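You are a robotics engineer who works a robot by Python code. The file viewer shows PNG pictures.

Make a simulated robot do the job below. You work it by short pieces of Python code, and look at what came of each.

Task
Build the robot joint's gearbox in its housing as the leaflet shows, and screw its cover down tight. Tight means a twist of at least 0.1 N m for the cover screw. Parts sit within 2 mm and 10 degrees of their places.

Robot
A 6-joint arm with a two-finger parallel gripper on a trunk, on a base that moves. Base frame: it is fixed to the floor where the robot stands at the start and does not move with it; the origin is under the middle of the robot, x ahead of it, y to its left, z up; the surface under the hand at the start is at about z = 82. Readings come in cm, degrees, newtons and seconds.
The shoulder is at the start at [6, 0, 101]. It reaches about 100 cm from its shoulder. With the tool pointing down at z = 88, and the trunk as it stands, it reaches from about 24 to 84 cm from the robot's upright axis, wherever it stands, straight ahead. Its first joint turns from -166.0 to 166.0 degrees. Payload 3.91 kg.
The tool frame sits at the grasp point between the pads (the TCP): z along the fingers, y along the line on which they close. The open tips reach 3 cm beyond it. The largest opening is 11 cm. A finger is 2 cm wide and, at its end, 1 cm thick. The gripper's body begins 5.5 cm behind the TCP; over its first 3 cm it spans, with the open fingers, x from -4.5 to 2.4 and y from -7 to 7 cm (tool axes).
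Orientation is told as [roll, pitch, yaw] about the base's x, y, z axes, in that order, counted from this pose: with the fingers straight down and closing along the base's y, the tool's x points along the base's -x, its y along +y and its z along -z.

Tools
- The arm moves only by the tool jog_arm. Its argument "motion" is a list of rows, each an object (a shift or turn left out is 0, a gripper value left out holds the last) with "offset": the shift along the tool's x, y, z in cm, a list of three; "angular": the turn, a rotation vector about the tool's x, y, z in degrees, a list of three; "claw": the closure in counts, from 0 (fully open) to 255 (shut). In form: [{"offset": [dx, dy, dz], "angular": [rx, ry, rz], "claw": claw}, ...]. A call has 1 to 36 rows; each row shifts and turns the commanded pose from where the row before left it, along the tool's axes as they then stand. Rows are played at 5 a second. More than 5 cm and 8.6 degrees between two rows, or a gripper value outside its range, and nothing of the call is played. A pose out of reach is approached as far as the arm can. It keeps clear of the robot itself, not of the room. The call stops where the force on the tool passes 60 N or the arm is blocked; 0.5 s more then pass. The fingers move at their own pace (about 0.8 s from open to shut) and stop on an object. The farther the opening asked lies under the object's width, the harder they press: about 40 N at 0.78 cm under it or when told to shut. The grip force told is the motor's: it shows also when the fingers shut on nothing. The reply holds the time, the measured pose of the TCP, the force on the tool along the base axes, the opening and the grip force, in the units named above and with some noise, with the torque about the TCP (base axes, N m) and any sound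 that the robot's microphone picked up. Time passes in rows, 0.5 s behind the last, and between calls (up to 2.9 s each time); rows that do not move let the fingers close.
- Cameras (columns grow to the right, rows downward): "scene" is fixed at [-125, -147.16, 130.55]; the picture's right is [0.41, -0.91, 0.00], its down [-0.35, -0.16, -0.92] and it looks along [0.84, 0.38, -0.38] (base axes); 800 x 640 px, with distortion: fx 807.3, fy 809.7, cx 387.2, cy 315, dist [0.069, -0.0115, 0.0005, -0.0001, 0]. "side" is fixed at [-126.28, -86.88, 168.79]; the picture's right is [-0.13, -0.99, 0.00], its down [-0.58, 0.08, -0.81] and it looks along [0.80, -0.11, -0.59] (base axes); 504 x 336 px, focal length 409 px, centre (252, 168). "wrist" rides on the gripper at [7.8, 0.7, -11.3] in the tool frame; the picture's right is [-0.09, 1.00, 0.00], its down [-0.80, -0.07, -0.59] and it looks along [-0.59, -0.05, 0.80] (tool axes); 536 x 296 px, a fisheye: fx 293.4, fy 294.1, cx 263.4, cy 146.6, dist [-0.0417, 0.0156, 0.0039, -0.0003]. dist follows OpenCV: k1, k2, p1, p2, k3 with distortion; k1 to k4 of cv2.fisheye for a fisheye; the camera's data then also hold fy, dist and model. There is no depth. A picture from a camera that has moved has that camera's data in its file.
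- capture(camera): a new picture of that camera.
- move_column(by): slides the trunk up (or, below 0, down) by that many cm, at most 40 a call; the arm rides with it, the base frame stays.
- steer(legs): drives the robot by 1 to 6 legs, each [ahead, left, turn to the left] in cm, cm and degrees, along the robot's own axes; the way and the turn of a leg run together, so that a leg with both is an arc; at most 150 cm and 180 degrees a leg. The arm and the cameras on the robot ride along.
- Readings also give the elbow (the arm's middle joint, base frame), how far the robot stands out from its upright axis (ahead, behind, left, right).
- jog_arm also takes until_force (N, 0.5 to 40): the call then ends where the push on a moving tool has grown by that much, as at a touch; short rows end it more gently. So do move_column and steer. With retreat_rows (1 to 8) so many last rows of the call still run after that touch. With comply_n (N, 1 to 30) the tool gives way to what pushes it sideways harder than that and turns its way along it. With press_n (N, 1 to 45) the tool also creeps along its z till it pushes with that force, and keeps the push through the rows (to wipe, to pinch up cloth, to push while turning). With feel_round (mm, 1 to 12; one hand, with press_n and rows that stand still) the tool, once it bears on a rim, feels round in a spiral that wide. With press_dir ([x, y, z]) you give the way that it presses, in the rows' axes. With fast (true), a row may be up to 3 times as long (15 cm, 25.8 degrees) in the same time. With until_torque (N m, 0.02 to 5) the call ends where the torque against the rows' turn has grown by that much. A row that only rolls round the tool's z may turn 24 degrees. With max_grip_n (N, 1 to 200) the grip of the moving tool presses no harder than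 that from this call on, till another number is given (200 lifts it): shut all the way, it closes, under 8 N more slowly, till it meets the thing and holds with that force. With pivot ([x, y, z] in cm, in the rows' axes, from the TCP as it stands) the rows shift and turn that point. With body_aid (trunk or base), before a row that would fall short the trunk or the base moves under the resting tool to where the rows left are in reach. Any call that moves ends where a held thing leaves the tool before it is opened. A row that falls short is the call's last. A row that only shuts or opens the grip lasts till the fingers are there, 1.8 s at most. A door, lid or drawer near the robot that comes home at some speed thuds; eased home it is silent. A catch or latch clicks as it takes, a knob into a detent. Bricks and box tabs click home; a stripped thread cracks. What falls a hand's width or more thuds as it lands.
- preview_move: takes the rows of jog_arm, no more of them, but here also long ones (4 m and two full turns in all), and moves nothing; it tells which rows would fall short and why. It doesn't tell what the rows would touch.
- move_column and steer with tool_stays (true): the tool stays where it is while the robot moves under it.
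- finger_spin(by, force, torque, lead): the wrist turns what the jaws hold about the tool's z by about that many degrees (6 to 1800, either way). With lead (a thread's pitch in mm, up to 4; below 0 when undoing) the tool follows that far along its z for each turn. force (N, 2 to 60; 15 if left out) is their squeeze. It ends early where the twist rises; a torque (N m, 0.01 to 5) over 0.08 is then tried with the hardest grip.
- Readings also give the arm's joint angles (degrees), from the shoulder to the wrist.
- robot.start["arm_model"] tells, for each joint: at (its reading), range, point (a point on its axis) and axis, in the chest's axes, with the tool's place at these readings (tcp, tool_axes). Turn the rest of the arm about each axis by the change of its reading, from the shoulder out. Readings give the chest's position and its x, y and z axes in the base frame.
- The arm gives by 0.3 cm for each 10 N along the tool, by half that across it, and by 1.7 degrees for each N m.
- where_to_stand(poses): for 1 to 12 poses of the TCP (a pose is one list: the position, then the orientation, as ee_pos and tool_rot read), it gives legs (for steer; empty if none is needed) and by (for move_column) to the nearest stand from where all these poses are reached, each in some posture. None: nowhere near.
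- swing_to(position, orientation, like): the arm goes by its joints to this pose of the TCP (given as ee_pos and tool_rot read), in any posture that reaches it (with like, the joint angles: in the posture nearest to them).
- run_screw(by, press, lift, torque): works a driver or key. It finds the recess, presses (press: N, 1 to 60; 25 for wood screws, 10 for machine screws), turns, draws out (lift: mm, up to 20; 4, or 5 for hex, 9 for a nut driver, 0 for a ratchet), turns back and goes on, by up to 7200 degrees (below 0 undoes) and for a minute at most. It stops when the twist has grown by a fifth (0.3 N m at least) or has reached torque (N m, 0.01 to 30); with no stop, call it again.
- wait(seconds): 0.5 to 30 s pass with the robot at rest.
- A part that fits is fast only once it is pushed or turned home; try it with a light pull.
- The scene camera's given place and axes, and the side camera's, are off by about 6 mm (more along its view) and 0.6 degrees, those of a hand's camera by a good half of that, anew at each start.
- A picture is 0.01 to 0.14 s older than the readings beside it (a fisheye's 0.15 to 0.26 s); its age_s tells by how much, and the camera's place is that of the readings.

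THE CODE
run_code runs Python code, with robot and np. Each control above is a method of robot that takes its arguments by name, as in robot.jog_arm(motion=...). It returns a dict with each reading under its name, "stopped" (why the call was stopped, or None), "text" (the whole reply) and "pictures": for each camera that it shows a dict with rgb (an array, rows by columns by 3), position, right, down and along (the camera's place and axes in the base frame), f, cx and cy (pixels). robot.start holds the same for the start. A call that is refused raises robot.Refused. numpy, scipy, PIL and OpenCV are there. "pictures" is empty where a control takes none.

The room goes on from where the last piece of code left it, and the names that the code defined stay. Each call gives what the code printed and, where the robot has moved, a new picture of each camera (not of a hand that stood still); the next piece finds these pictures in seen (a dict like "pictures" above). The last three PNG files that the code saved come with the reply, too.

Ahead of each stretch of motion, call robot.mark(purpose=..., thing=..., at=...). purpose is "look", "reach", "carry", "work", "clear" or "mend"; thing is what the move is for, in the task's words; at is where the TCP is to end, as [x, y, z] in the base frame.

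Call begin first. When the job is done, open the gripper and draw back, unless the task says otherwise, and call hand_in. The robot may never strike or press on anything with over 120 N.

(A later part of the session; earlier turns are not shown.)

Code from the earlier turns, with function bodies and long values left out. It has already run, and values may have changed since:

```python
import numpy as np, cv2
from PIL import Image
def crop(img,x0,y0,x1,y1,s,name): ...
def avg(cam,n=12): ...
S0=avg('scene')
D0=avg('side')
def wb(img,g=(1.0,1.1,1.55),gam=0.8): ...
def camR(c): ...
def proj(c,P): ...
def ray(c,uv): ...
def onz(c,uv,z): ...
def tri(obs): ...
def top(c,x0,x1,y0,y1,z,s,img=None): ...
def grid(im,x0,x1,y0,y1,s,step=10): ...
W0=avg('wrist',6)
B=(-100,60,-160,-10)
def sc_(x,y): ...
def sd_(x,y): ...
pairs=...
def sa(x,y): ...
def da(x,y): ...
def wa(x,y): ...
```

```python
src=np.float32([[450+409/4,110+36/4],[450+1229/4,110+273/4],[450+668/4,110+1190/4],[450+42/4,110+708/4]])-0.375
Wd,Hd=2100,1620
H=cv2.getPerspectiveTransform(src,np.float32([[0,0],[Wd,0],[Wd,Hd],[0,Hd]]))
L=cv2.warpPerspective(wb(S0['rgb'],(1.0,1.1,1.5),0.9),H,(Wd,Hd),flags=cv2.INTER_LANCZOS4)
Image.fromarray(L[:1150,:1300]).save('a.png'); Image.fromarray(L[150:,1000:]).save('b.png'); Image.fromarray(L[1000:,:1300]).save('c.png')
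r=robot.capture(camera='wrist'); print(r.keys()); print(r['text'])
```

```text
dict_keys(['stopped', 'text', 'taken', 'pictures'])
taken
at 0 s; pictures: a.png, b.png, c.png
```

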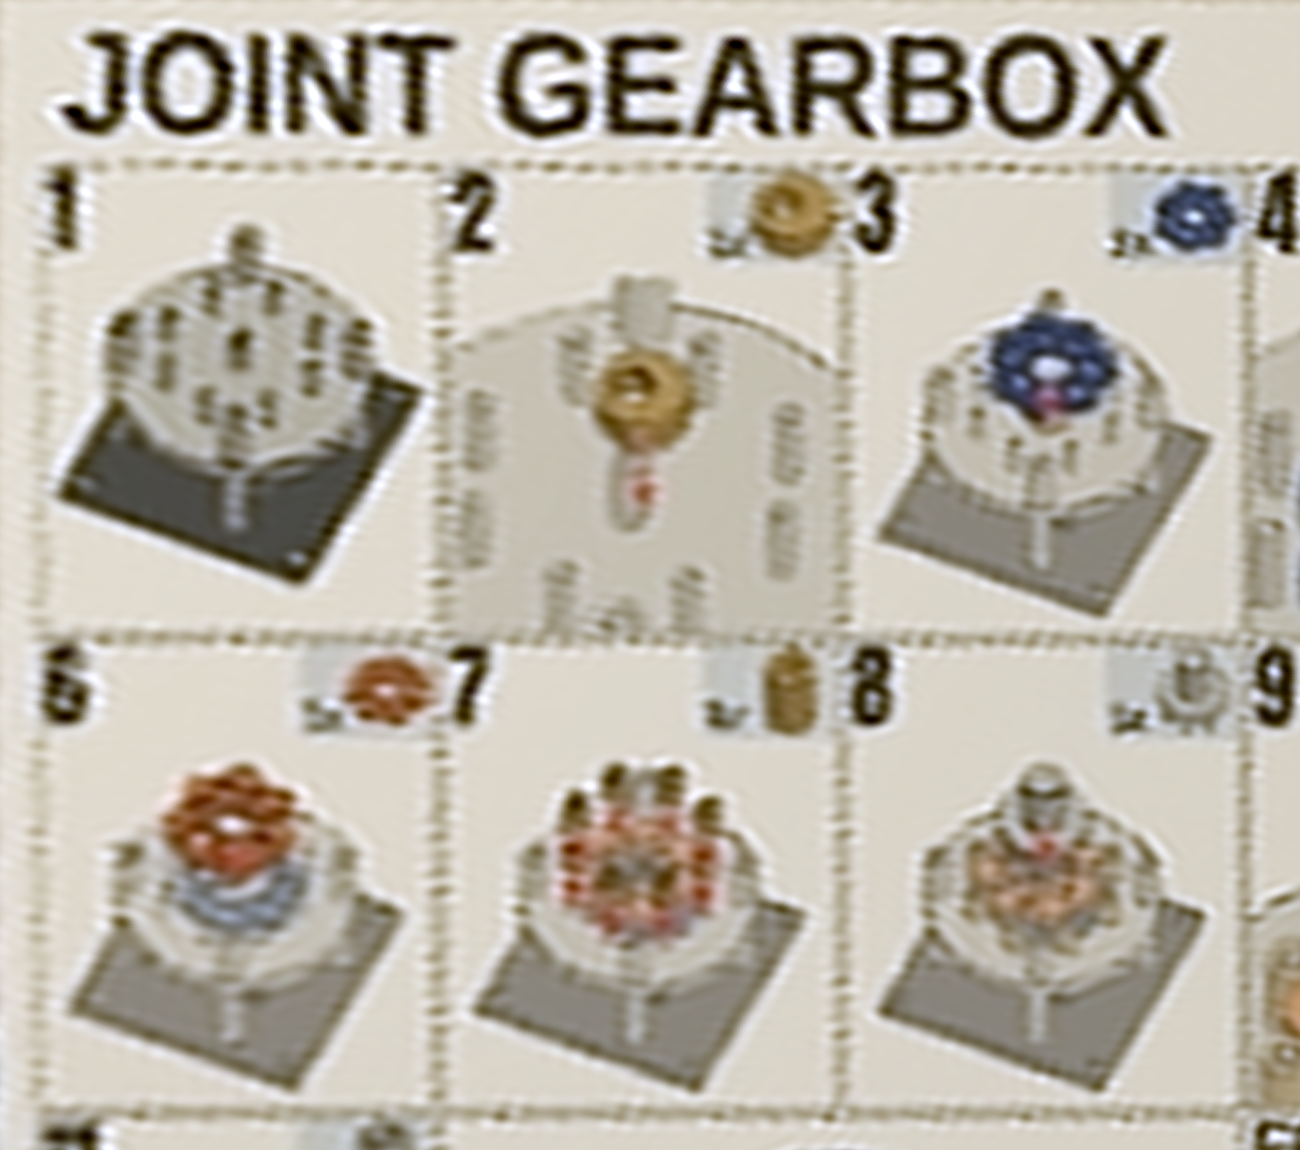

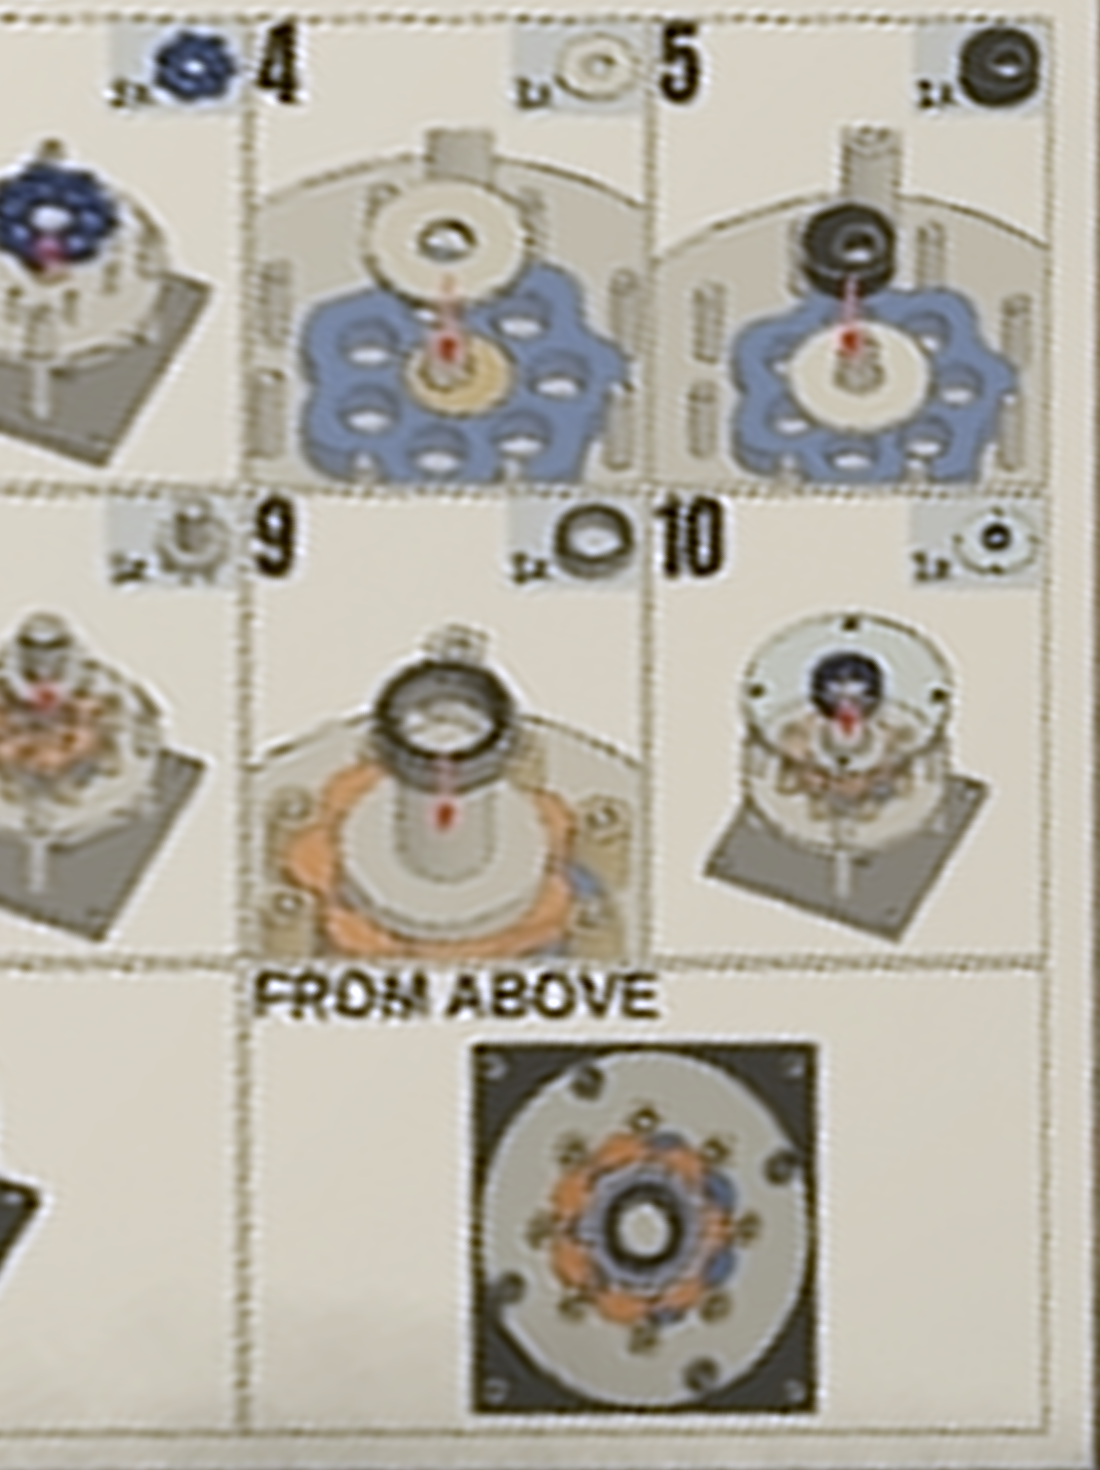

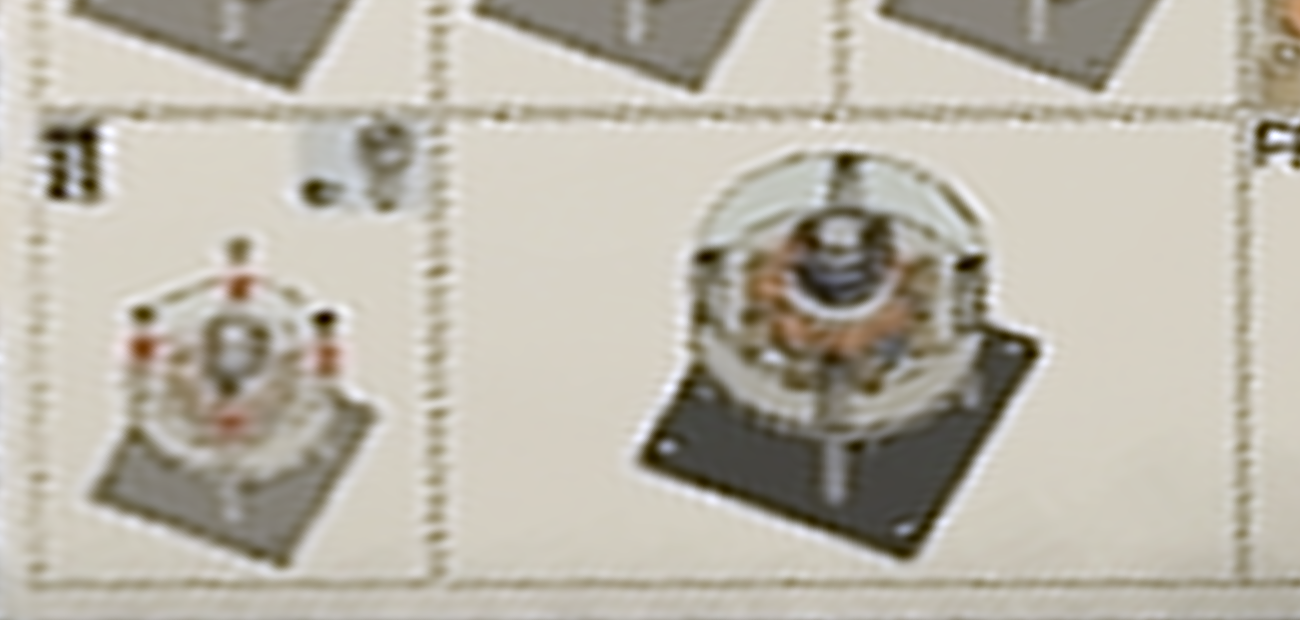

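```python
from scipy.spatial.transform import Rotation as Rot, Slerp
for i in range(4):
    p=robot.capture(camera='wrist')['pictures']['wrist']; print(p['position'],p['right'],p['along'],p['age_s'])
R0=np.diag([-1.,1,-1])
def Rof(rpy): return Rot.from_euler('xyz',rpy,degrees=True).as_matrix()@R0
def rpyof(R): return Rot.from_matrix(R@R0).as_euler('xyz',degrees=True)
eu=np.array([1,1,0])/2**.5; ev=np.array([1,-1,0])/2**.5
def UV(u,v,z): return u*eu+v*ev+np.array([0,0,z])
def uv_(P): P=np.array(P); return np.round([P@eu,P@ev,P[2]],2)
st=robot.start
Rt=Rof(st['tool_rot']); c=st['pictures']['wrist']
print('cam in tool',Rt.T@(c['position']-np.array(st['ee_pos'])), camR(c)@Rt)
# table edge
for px in [(150,128),(300,365),(470,610)]: print(uv_(onz(S0,px,82.5)))
for px in [(0,113),(200,210),(430,333)]: print(uv_(onz(D0,px,82.5)))
for px in [(283,0),(368,81)]: print(uv_(onz(W0,px,82.5)))
print('leaflet',[uv_(tri([(S0,a),(D0,b)])[0]) for a,b in [((460,287),(266,167)),((617,407),(375,212)),((757,178),(410,121))]])
print(robot.where_to_stand(poses=[list(UV(-118,52,100))+[0,0,-45],list(UV(-140,67.5,86))+[0,0,-45]]))
Image.fromarray(cv2.resize(wb(W0['rgb'],(1.2,1.3,1.7),0.7),None,fx=2.5,fy=2.5,interpolation=cv2.INTER_CUBIC)).save('a.png')
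crop(wb(S0['rgb']),0,0,300,600,2,'b.png')
```

```text
[ 12.63 -38.2  122.35] [8.780e-02 9.961e-01 9.000e-04] [ 0.5921 -0.0514 -0.8043] 0.218
[ 12.63 -38.2  122.35] [8.780e-02 9.961e-01 9.000e-04] [ 0.5921 -0.0514 -0.8043] 0.218
[ 12.63 -38.2  122.35] [8.780e-02 9.961e-01 9.000e-04] [ 0.5921 -0.0514 -0.8043] 0.218
[ 12.63 -38.2  122.35] [8.780e-02 9.961e-01 9.000e-04] [ 0.5921 -0.0514 -0.8043] 0.218
cam in tool [  7.74         0.68980846 -11.34881334] [[-8.78000000e-02  9.96100054e-01  8.38522956e-04]
 [-8.01100000e-01 -7.00626431e-02 -5.94423188e-01]
 [-5.92100000e-01 -5.28036893e-02  8.04209065e-01]]
[104.94  40.07  82.5 ]
[-95.87  39.6   82.5 ]
[-145.38   40.8    82.5 ]
[35.51 32.   82.5 ]
[-78.94  38.91  82.5 ]
[-150.44   40.18   82.5 ]
[-12.65  38.31  82.5 ]
[ 5.16 38.56 82.5 ]
leaflet [array([-83.27,  68.93,  84.84]), array([-123.57,   70.28,   84.1 ]), array([-123.48,   84.93,  109.67])]
{'stopped': None, 'text': 'legs: [[-60.0, -82.5, 0.0]]\nby: 0.0', 'legs': [[-60.0, -82.5, 0.0]], 'by': 0.0, 'pictures': {}}
at 0 s; pictures: scene, wrist, side, a.png, b.png
```

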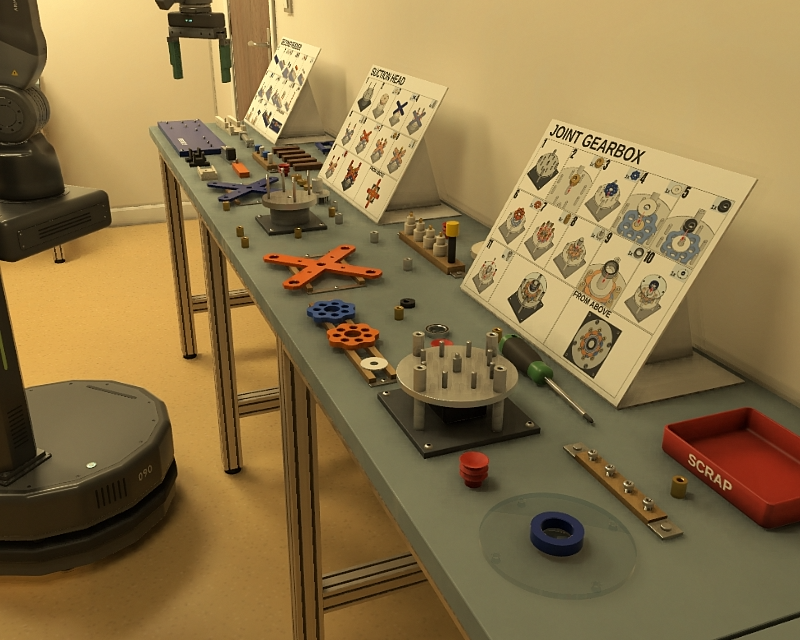

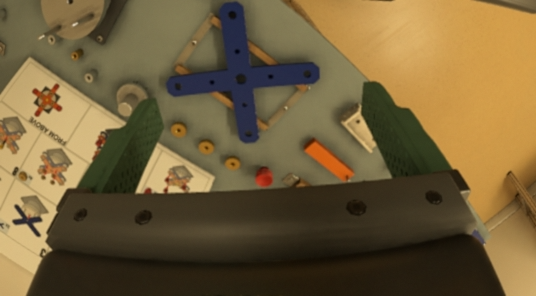

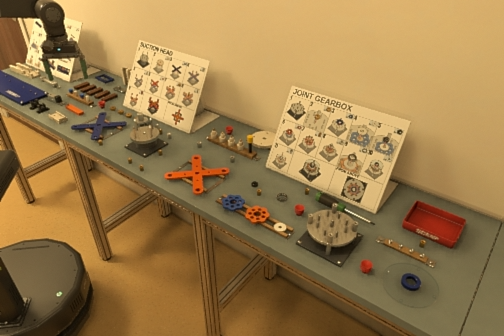

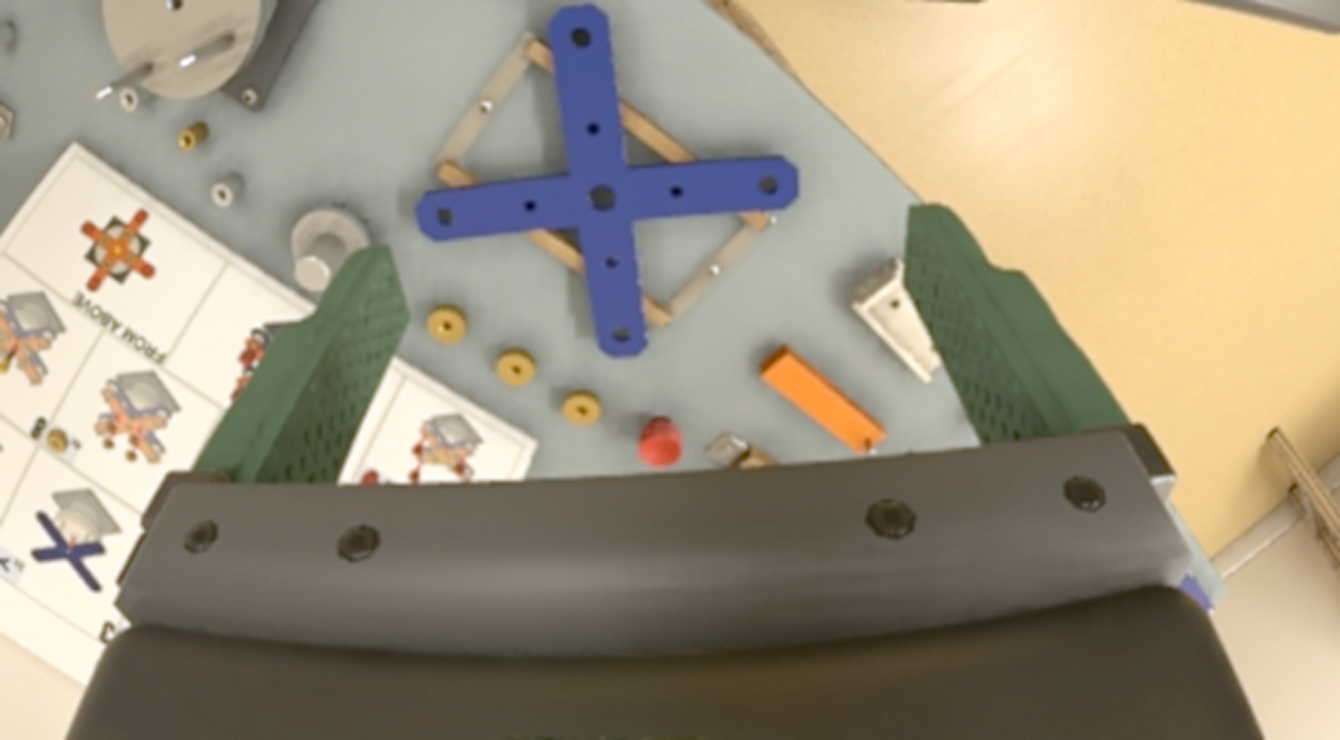

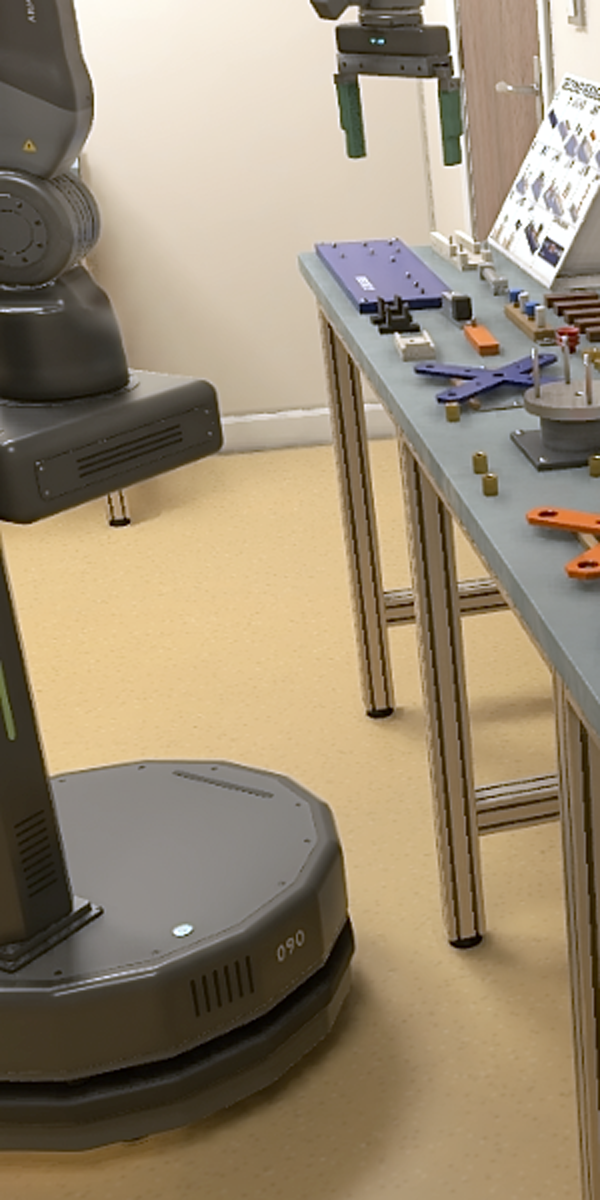

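```python
LOG=[]
def note(r,quiet=False):
    global last
    if 'ee_pos' in r: last=r; LOG.append({k:v for k,v in r.items() if k!='pictures'})
    if not quiet:
        print('stop:',r.get('stopped'),'| t',r.get('time_s'),'pos',r.get('ee_pos'),'uv',uv_(r['ee_pos']),'rot',r.get('tool_rot'),'F',r.get('ft_force'),'T',r.get('torque'),'w',r.get('width'),'g',r.get('gripper_force'))
    return r
last=robot.start
g=UV(-38,2,0)
robot.mark(purpose='reach',thing='brass cam (drive along the bench to the gearbox station)',at=[20.4+g[0],-38.9+g[1],111])
r=note(robot.steer(legs=[[g[0],g[1],0]])); print(r['text'])
W1=avg('wrist',8)
def show(c,name,s=2.6,y1=215):
    Image.fromarray(cv2.resize(wb(c['rgb'][:y1],(1.1,1.22,1.65),0.8),None,fx=s,fy=s,interpolation=cv2.INTER_CUBIC)).save(name)
show(W1,'a.png')
Rt=Rof(r['tool_rot']); print('cam in tool',Rt.T@(W1['position']-np.array(r['ee_pos'])), camR(W1)@Rt)
```

```text
stop: None | t 2.7 pos [-4.69, -67.44, 111.01] uv [-51.    44.37 111.01] rot [0.1, 0.0, 0.1] F [-0.5, 0.2, 0.2] T [-0.02, -0.02, -0.03] w 11.0 g 0.1
time_s: 2.7
ee_pos: [-4.69, -67.44, 111.01]
tool_rot: [0.1, 0.0, 0.1]
ft_force: [-0.5, 0.2, 0.2]
torque: [-0.02, -0.02, -0.03]
width: 11.0
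gripper_force: 0.1
joint angles: [60.6, 15.4, 0.0, 86.3, 0.0, 78.4, -60.6]
elbow: [-15.97, -34.36, 143.56]
trunk travel left (down, up): [-42.5, 11.5]
robot x, y, heading: [-25.17, -28.25, 0.5]
stands out: [31.0, 28.0, 28.0, 45.9]
chest position: [-25.14, -28.68, 100.98]
chest axes: [[1.0, 0.0016, 0.0001], [-0.0016, 1.0, 0.0012], [-0.0001, -0.0012, 1.0]]
wrist noise 4.127303
cam in tool [  7.76874898   0.74319396 -11.24872002] [[-0.08873874  0.99615036 -0.00126139]
 [-0.80097364 -0.07206089 -0.59432668]
 [-0.59201305 -0.05173702  0.80421093]]
at 3 s; pictures: scene, wrist, side, a.png
```

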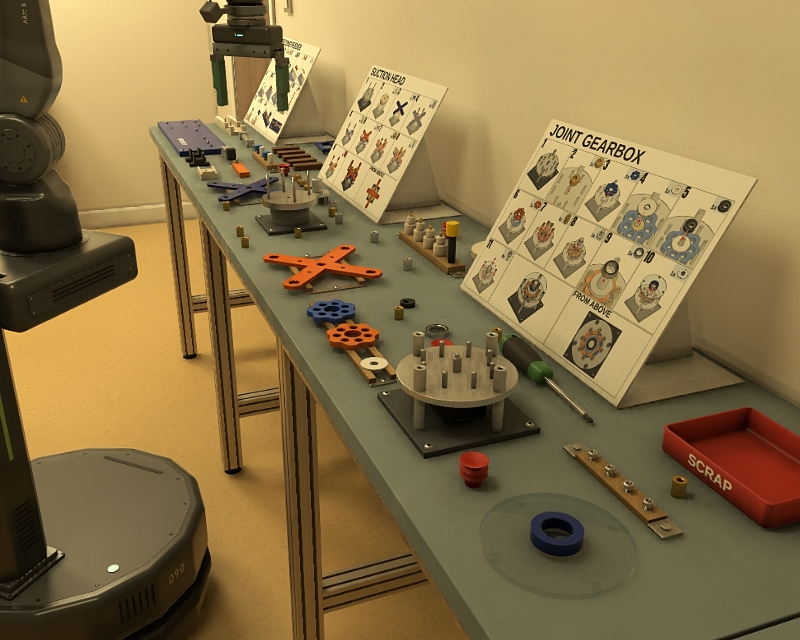

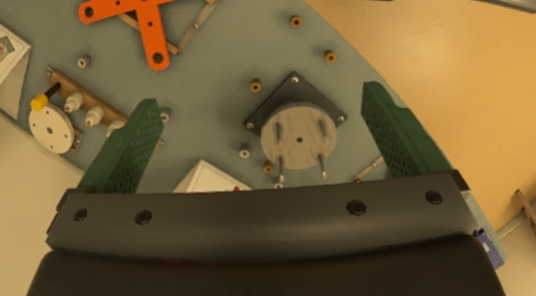

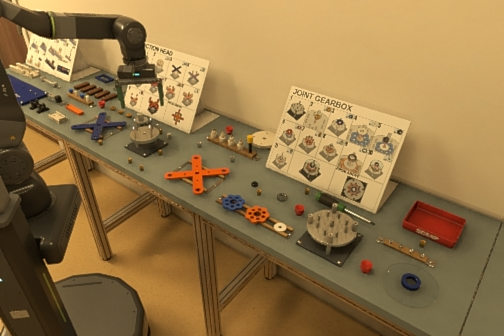

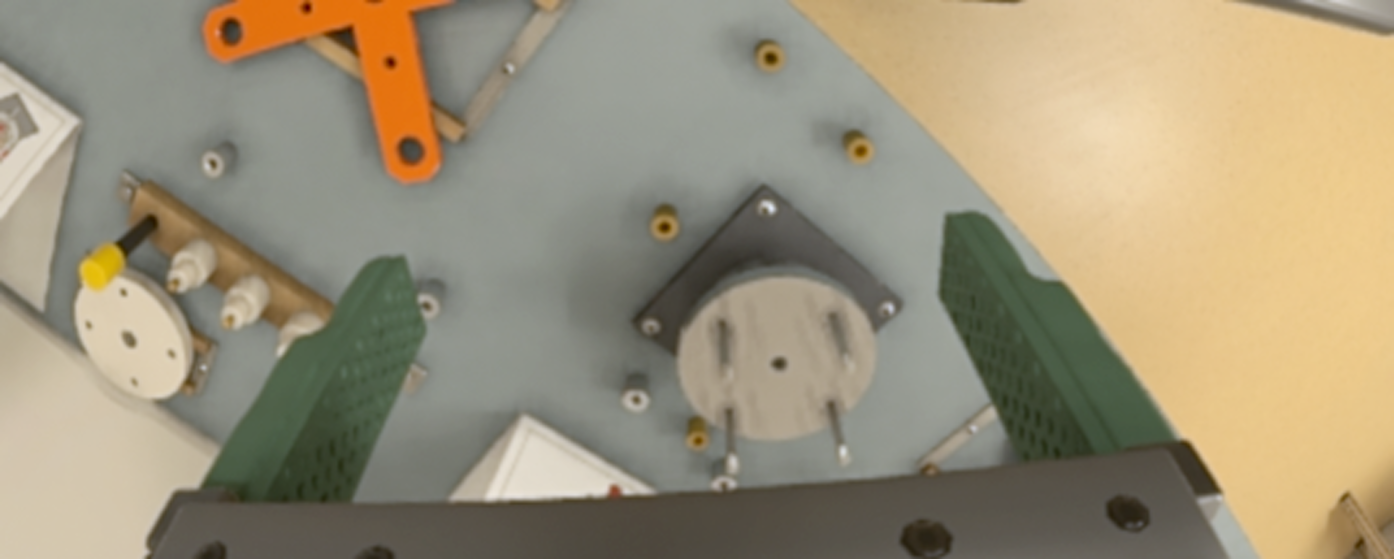

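```python
cp=np.array(last['chest position']); g=UV(-102,4.5,0)-cp; g[2]=0
robot.mark(purpose='reach',thing='brass cam (drive to the gearbox station)',at=list(np.array(last['ee_pos'])+g))
r=note(robot.steer(legs=[[g[0],g[1],0]])); print(r['text'])
W2=avg('wrist',8)
show(W2,'a.png')
Rt=Rof(r['tool_rot']); print('cam in tool',Rt.T@(W2['position']-np.array(r['ee_pos'])), camR(W2)@Rt)
```

```text
stop: None | t 6.5 pos [-48.18, -113.86, 110.98] uv [-114.58   46.44  110.98] rot [0.1, 0.0, 0.1] F [0.0, 0.4, -0.2] T [-0.02, -0.01, 0.0] w 11.0 g 0.1
time_s: 6.5
ee_pos: [-48.18, -113.86, 110.98]
tool_rot: [0.1, 0.0, 0.1]
ft_force: [0.0, 0.4, -0.2]
torque: [-0.02, -0.01, 0.0]
width: 11.0
gripper_force: 0.1
joint angles: [60.6, 15.4, 0.0, 86.3, 0.0, 78.4, -60.6]
elbow: [-59.13, -80.6, 143.97]
trunk travel left (down, up): [-42.5, 11.5]
robot x, y, heading: [-68.59, -74.8, 0.1]
stands out: [31.0, 28.0, 28.0, 45.9]
chest position: [-68.61, -75.07, 100.97]
chest axes: [[1.0, 0.0017, 0.0001], [-0.0017, 1.0, 0.0012], [-0.0001, -0.0012, 1.0]]
wrist noise 2.7510962
cam in tool [  7.93871382   0.76375241 -11.39868436] [[-0.08693892  0.99625402 -0.00156121]
 [-0.80097573 -0.07086072 -0.59442458]
 [-0.59221532 -0.0504372   0.8041132 ]]
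at 7 s; pictures: scene, wrist, side, a.png
```

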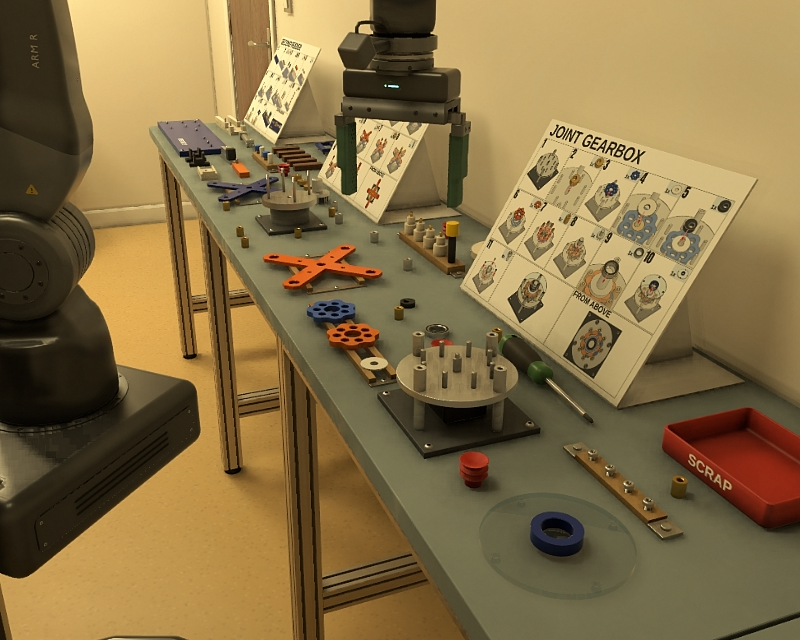

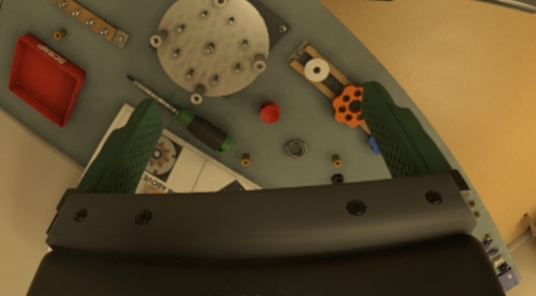

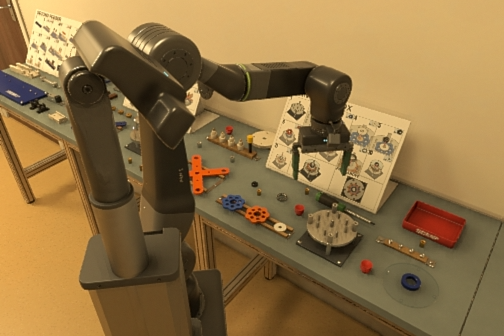

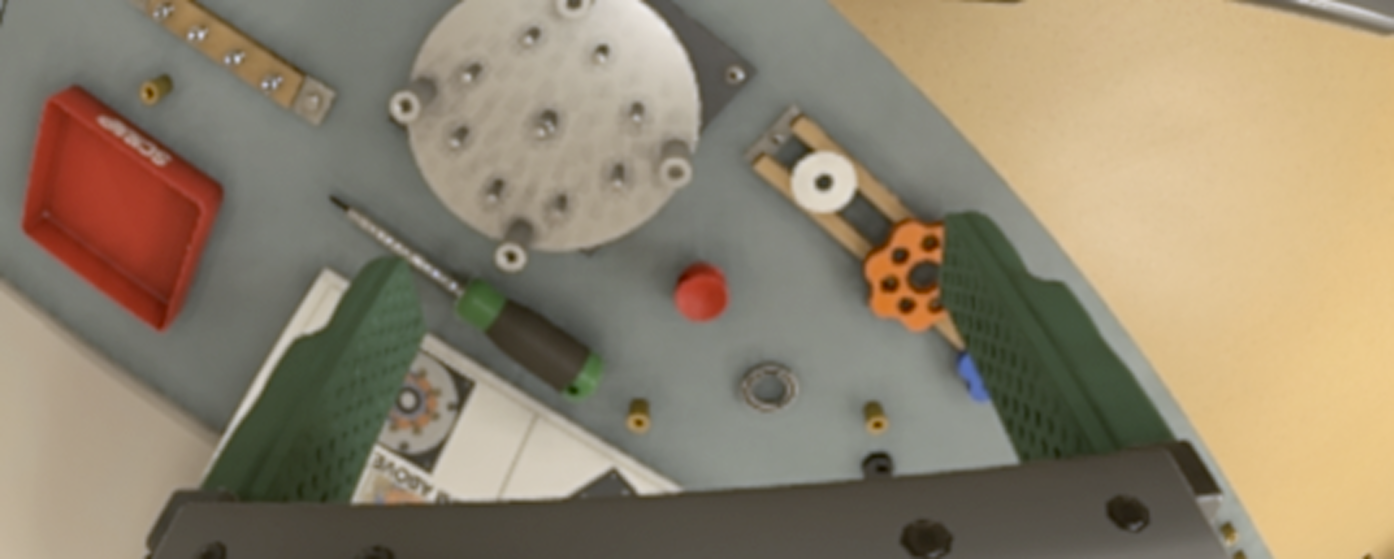

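```python
def zoom(c,P,half,s,f32=True):
    u,v=proj(c,P) if len(P)==3 else P
    M=np.array([[s,0,(half-u)*s],[0,s,(half-v)*s]],float)
    return cv2.warpAffine(wb(c['rgb']),M,(int(2*half*s),int(2*half*s)),flags=cv2.INTER_LANCZOS4)
a=[zoom(W0,p,14,14) for p in [(178.5,129),(206,146.5),(232,162.5)]]
b=[zoom(D0,da(*p),7,28) for p in [(899,665),(846,643),(791,620)]]
c_=[zoom(S0,(140+x/6,90+y/6),10,19.6) for x,y in [(1003,582),(968,555),(938,522)]]
Image.fromarray(np.vstack([np.hstack(a),np.hstack(b),np.hstack(c_)])).save('a.png')
crop(wb(S0['rgb']),270,90,460,230,7,'b.png')
```

```text
at 7 s; pictures: a.png, b.png
```

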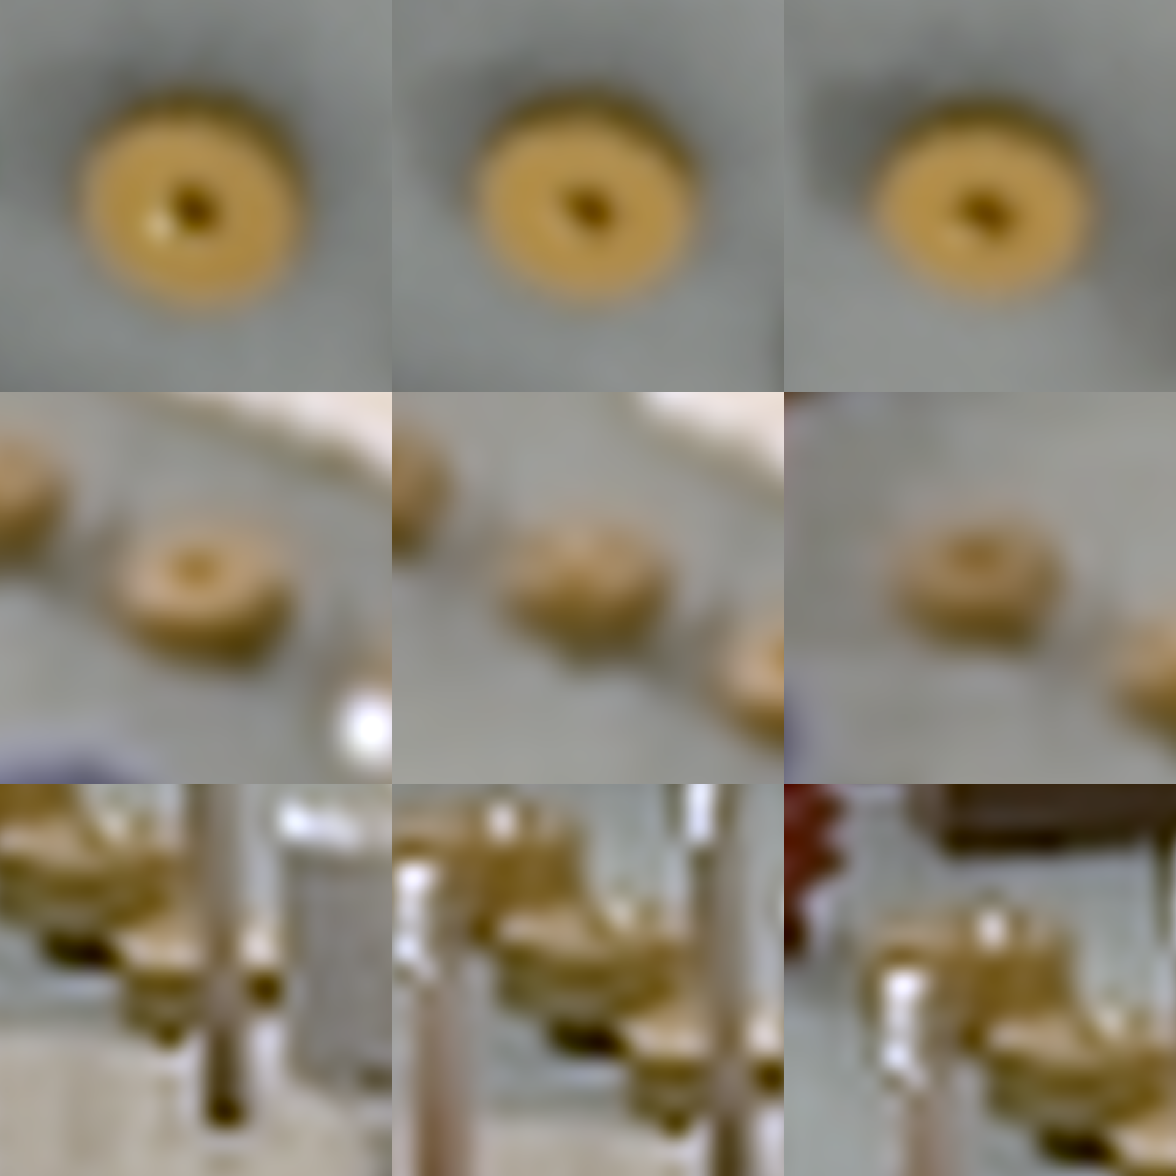

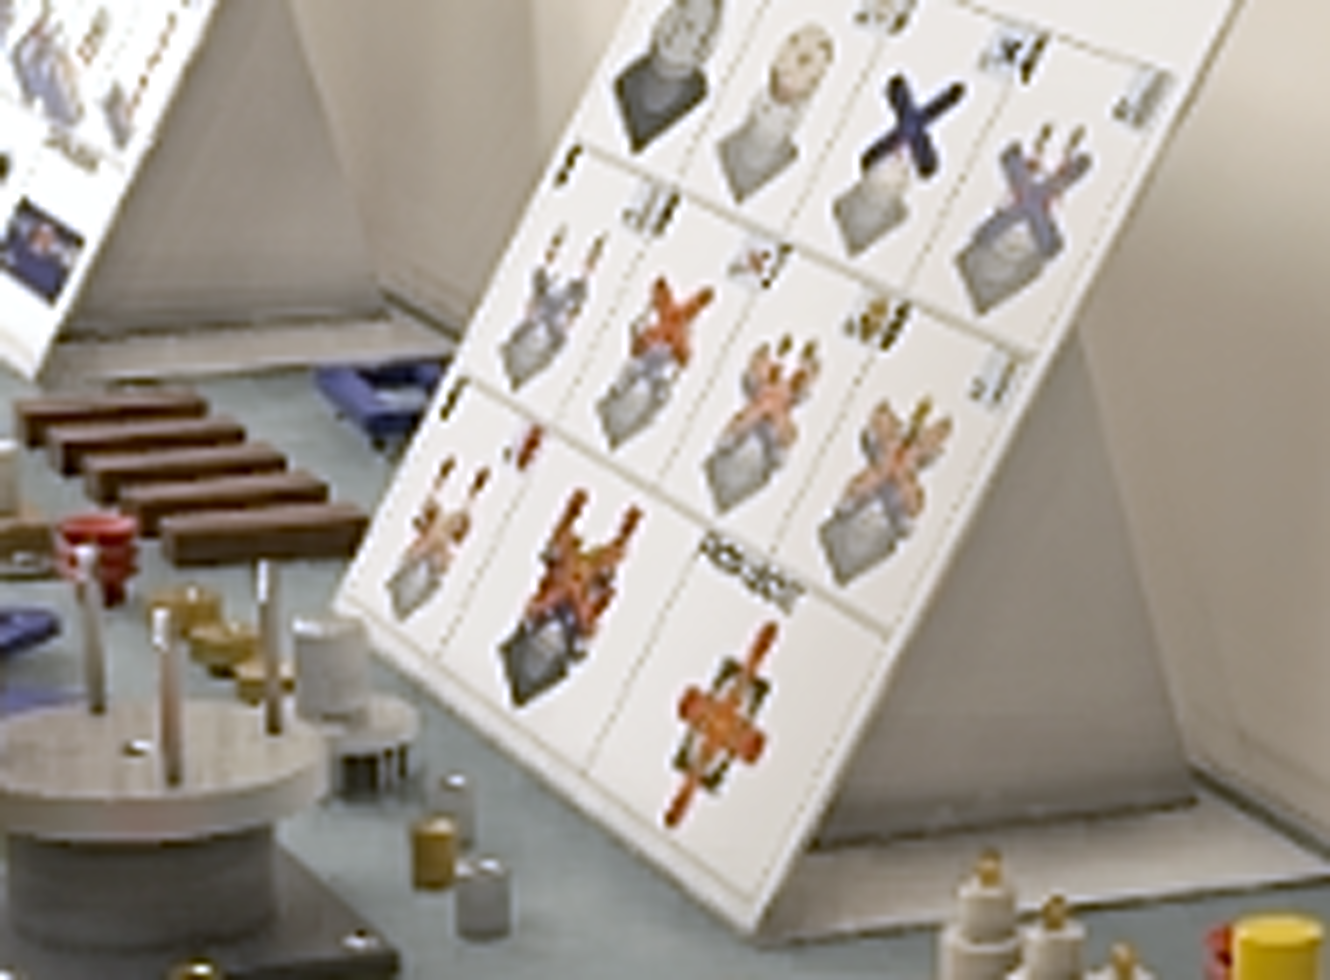

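```python
def topuv(c,u0,u1,v0,v1,z,s,img=None):
    # picture as the robot sees it: u to the left, v upward
    us=np.arange(u1,u0,-1/s); vs=np.arange(v1,v0,-1/s)
    U,V=np.meshgrid(us,vs); P=U[...,None]*eu+V[...,None]*ev+np.array([0,0,z])
    uv=proj(c,P).astype(np.float32)
    behind=((P-c['position'])@c['along'])<0.5
    uv[behind]=-10
    return cv2.remap(wb(c['rgb']) if img is None else img,uv[...,0],uv[...,1],cv2.INTER_CUBIC)
def griduv(im,u0,u1,v0,v1,s,step=10):
    im=im.copy()
    for u in np.arange(np.ceil(u0/step)*step,u1,step):
        x=int(round((u1-u)*s)); cv2.putText(im,'%g'%u,(x-12,12),0,0.4,(255,0,0),1)
        for v in np.arange(np.ceil(v0/step)*step,v1,step):
            cv2.drawMarker(im,(x,int(round((v1-v)*s))),(0,255,255),cv2.MARKER_CROSS,6,1)
    for v in np.arange(np.ceil(v0/step)*step,v1,step):
        cv2.putText(im,'%g'%v,(2,int((v1-v)*s)+4),0,0.4,(255,0,0),1)
    return im
B=(-185,110,34,94)
Image.fromarray(np.vstack([griduv(topuv(c,*B,82.8,5),*B,5) for c in (D0,S0,W0,W1,W2)])).save('a.png')
```

```text
at 7 s; pictures: a.png
```

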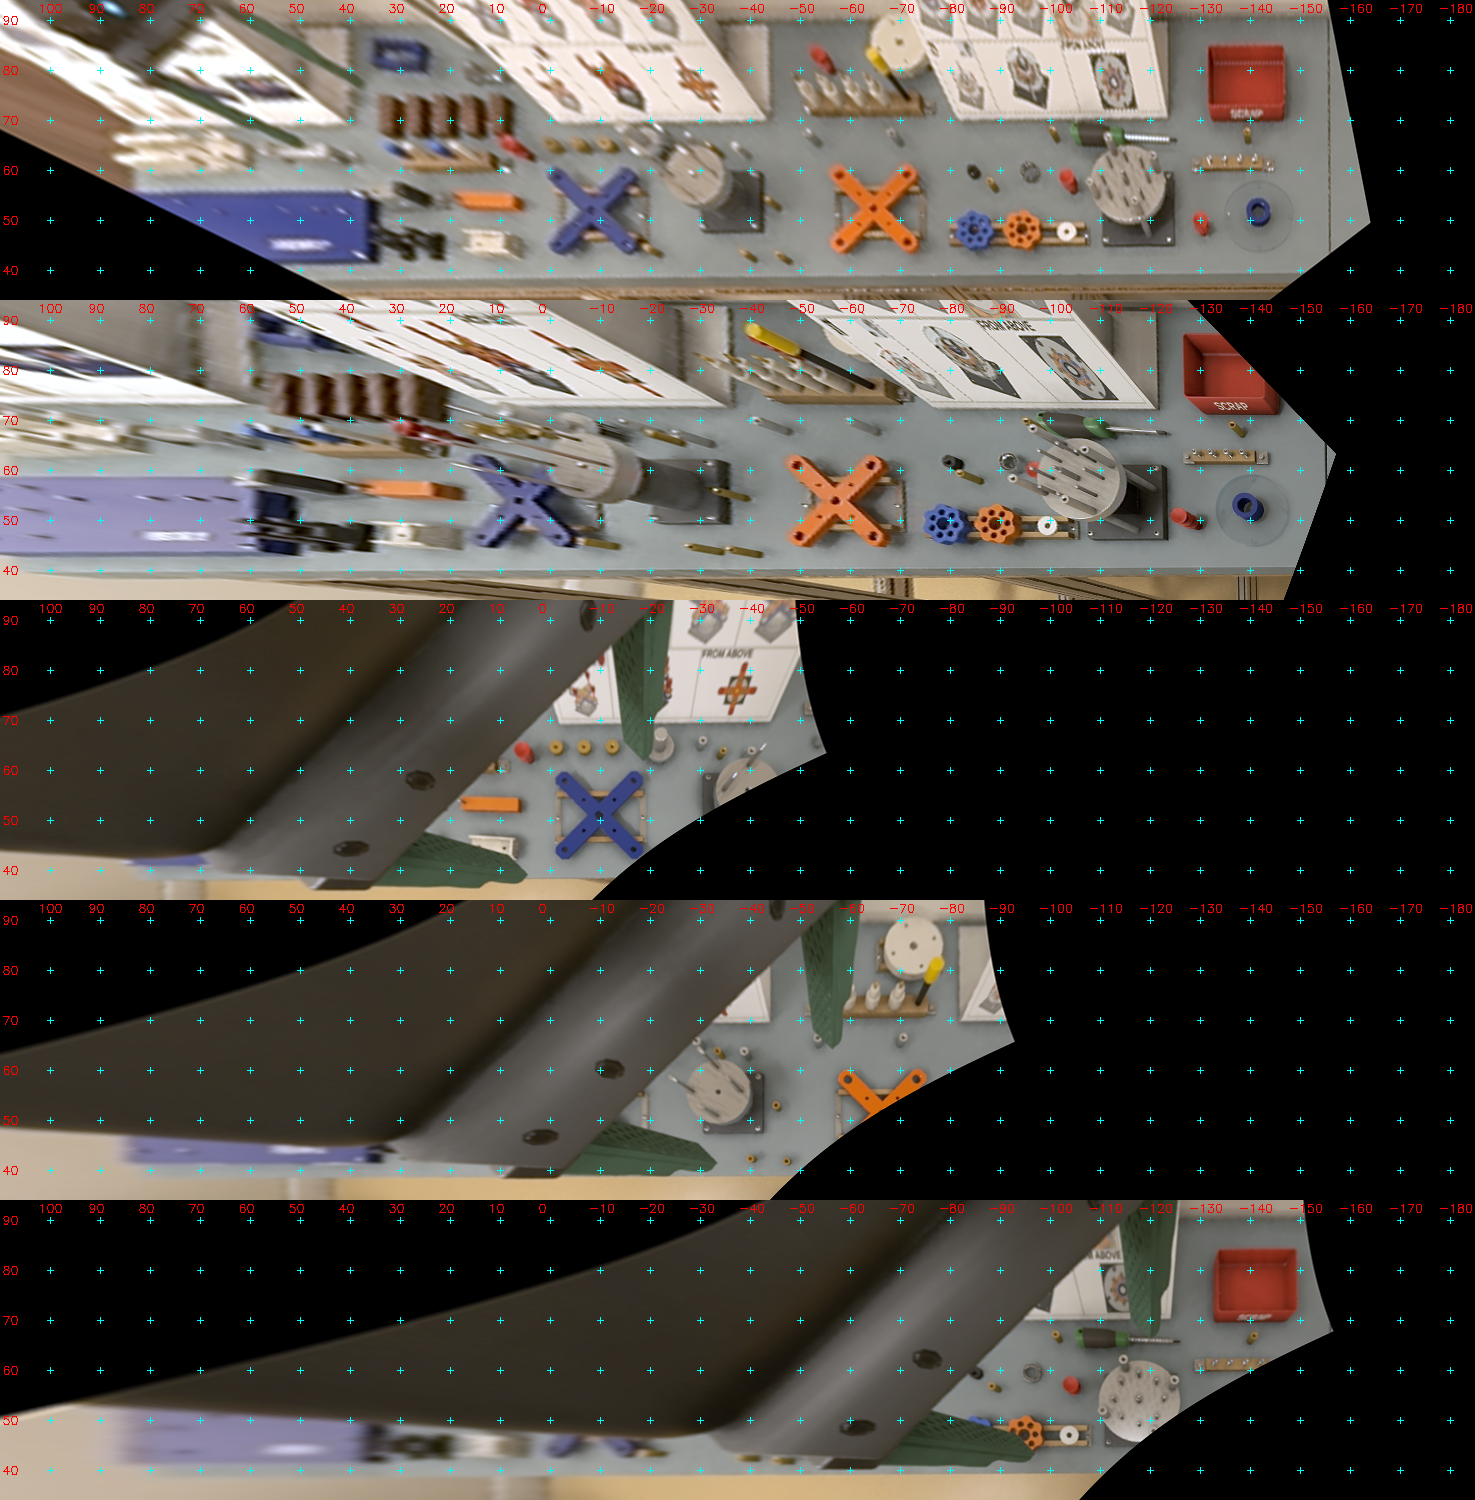

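```python
D1=avg('side',8); S1=avg('scene',8)
crop(wb(D1['rgb'],(0.9,1.0,1.4),0.9),0,20,130,130,10,'a.png')
crop(wb(D0['rgb'],(0.9,1.0,1.4),0.9),110,95,180,150,18,'b.png')
crop(wb(S1['rgb'],(1.0,1.1,1.5),0.9),275,160,345,220,18,'c.png')
```

```text
side noise 0.7147858
scene noise 0.6969925
at 7 s; pictures: a.png, b.png, c.png
```

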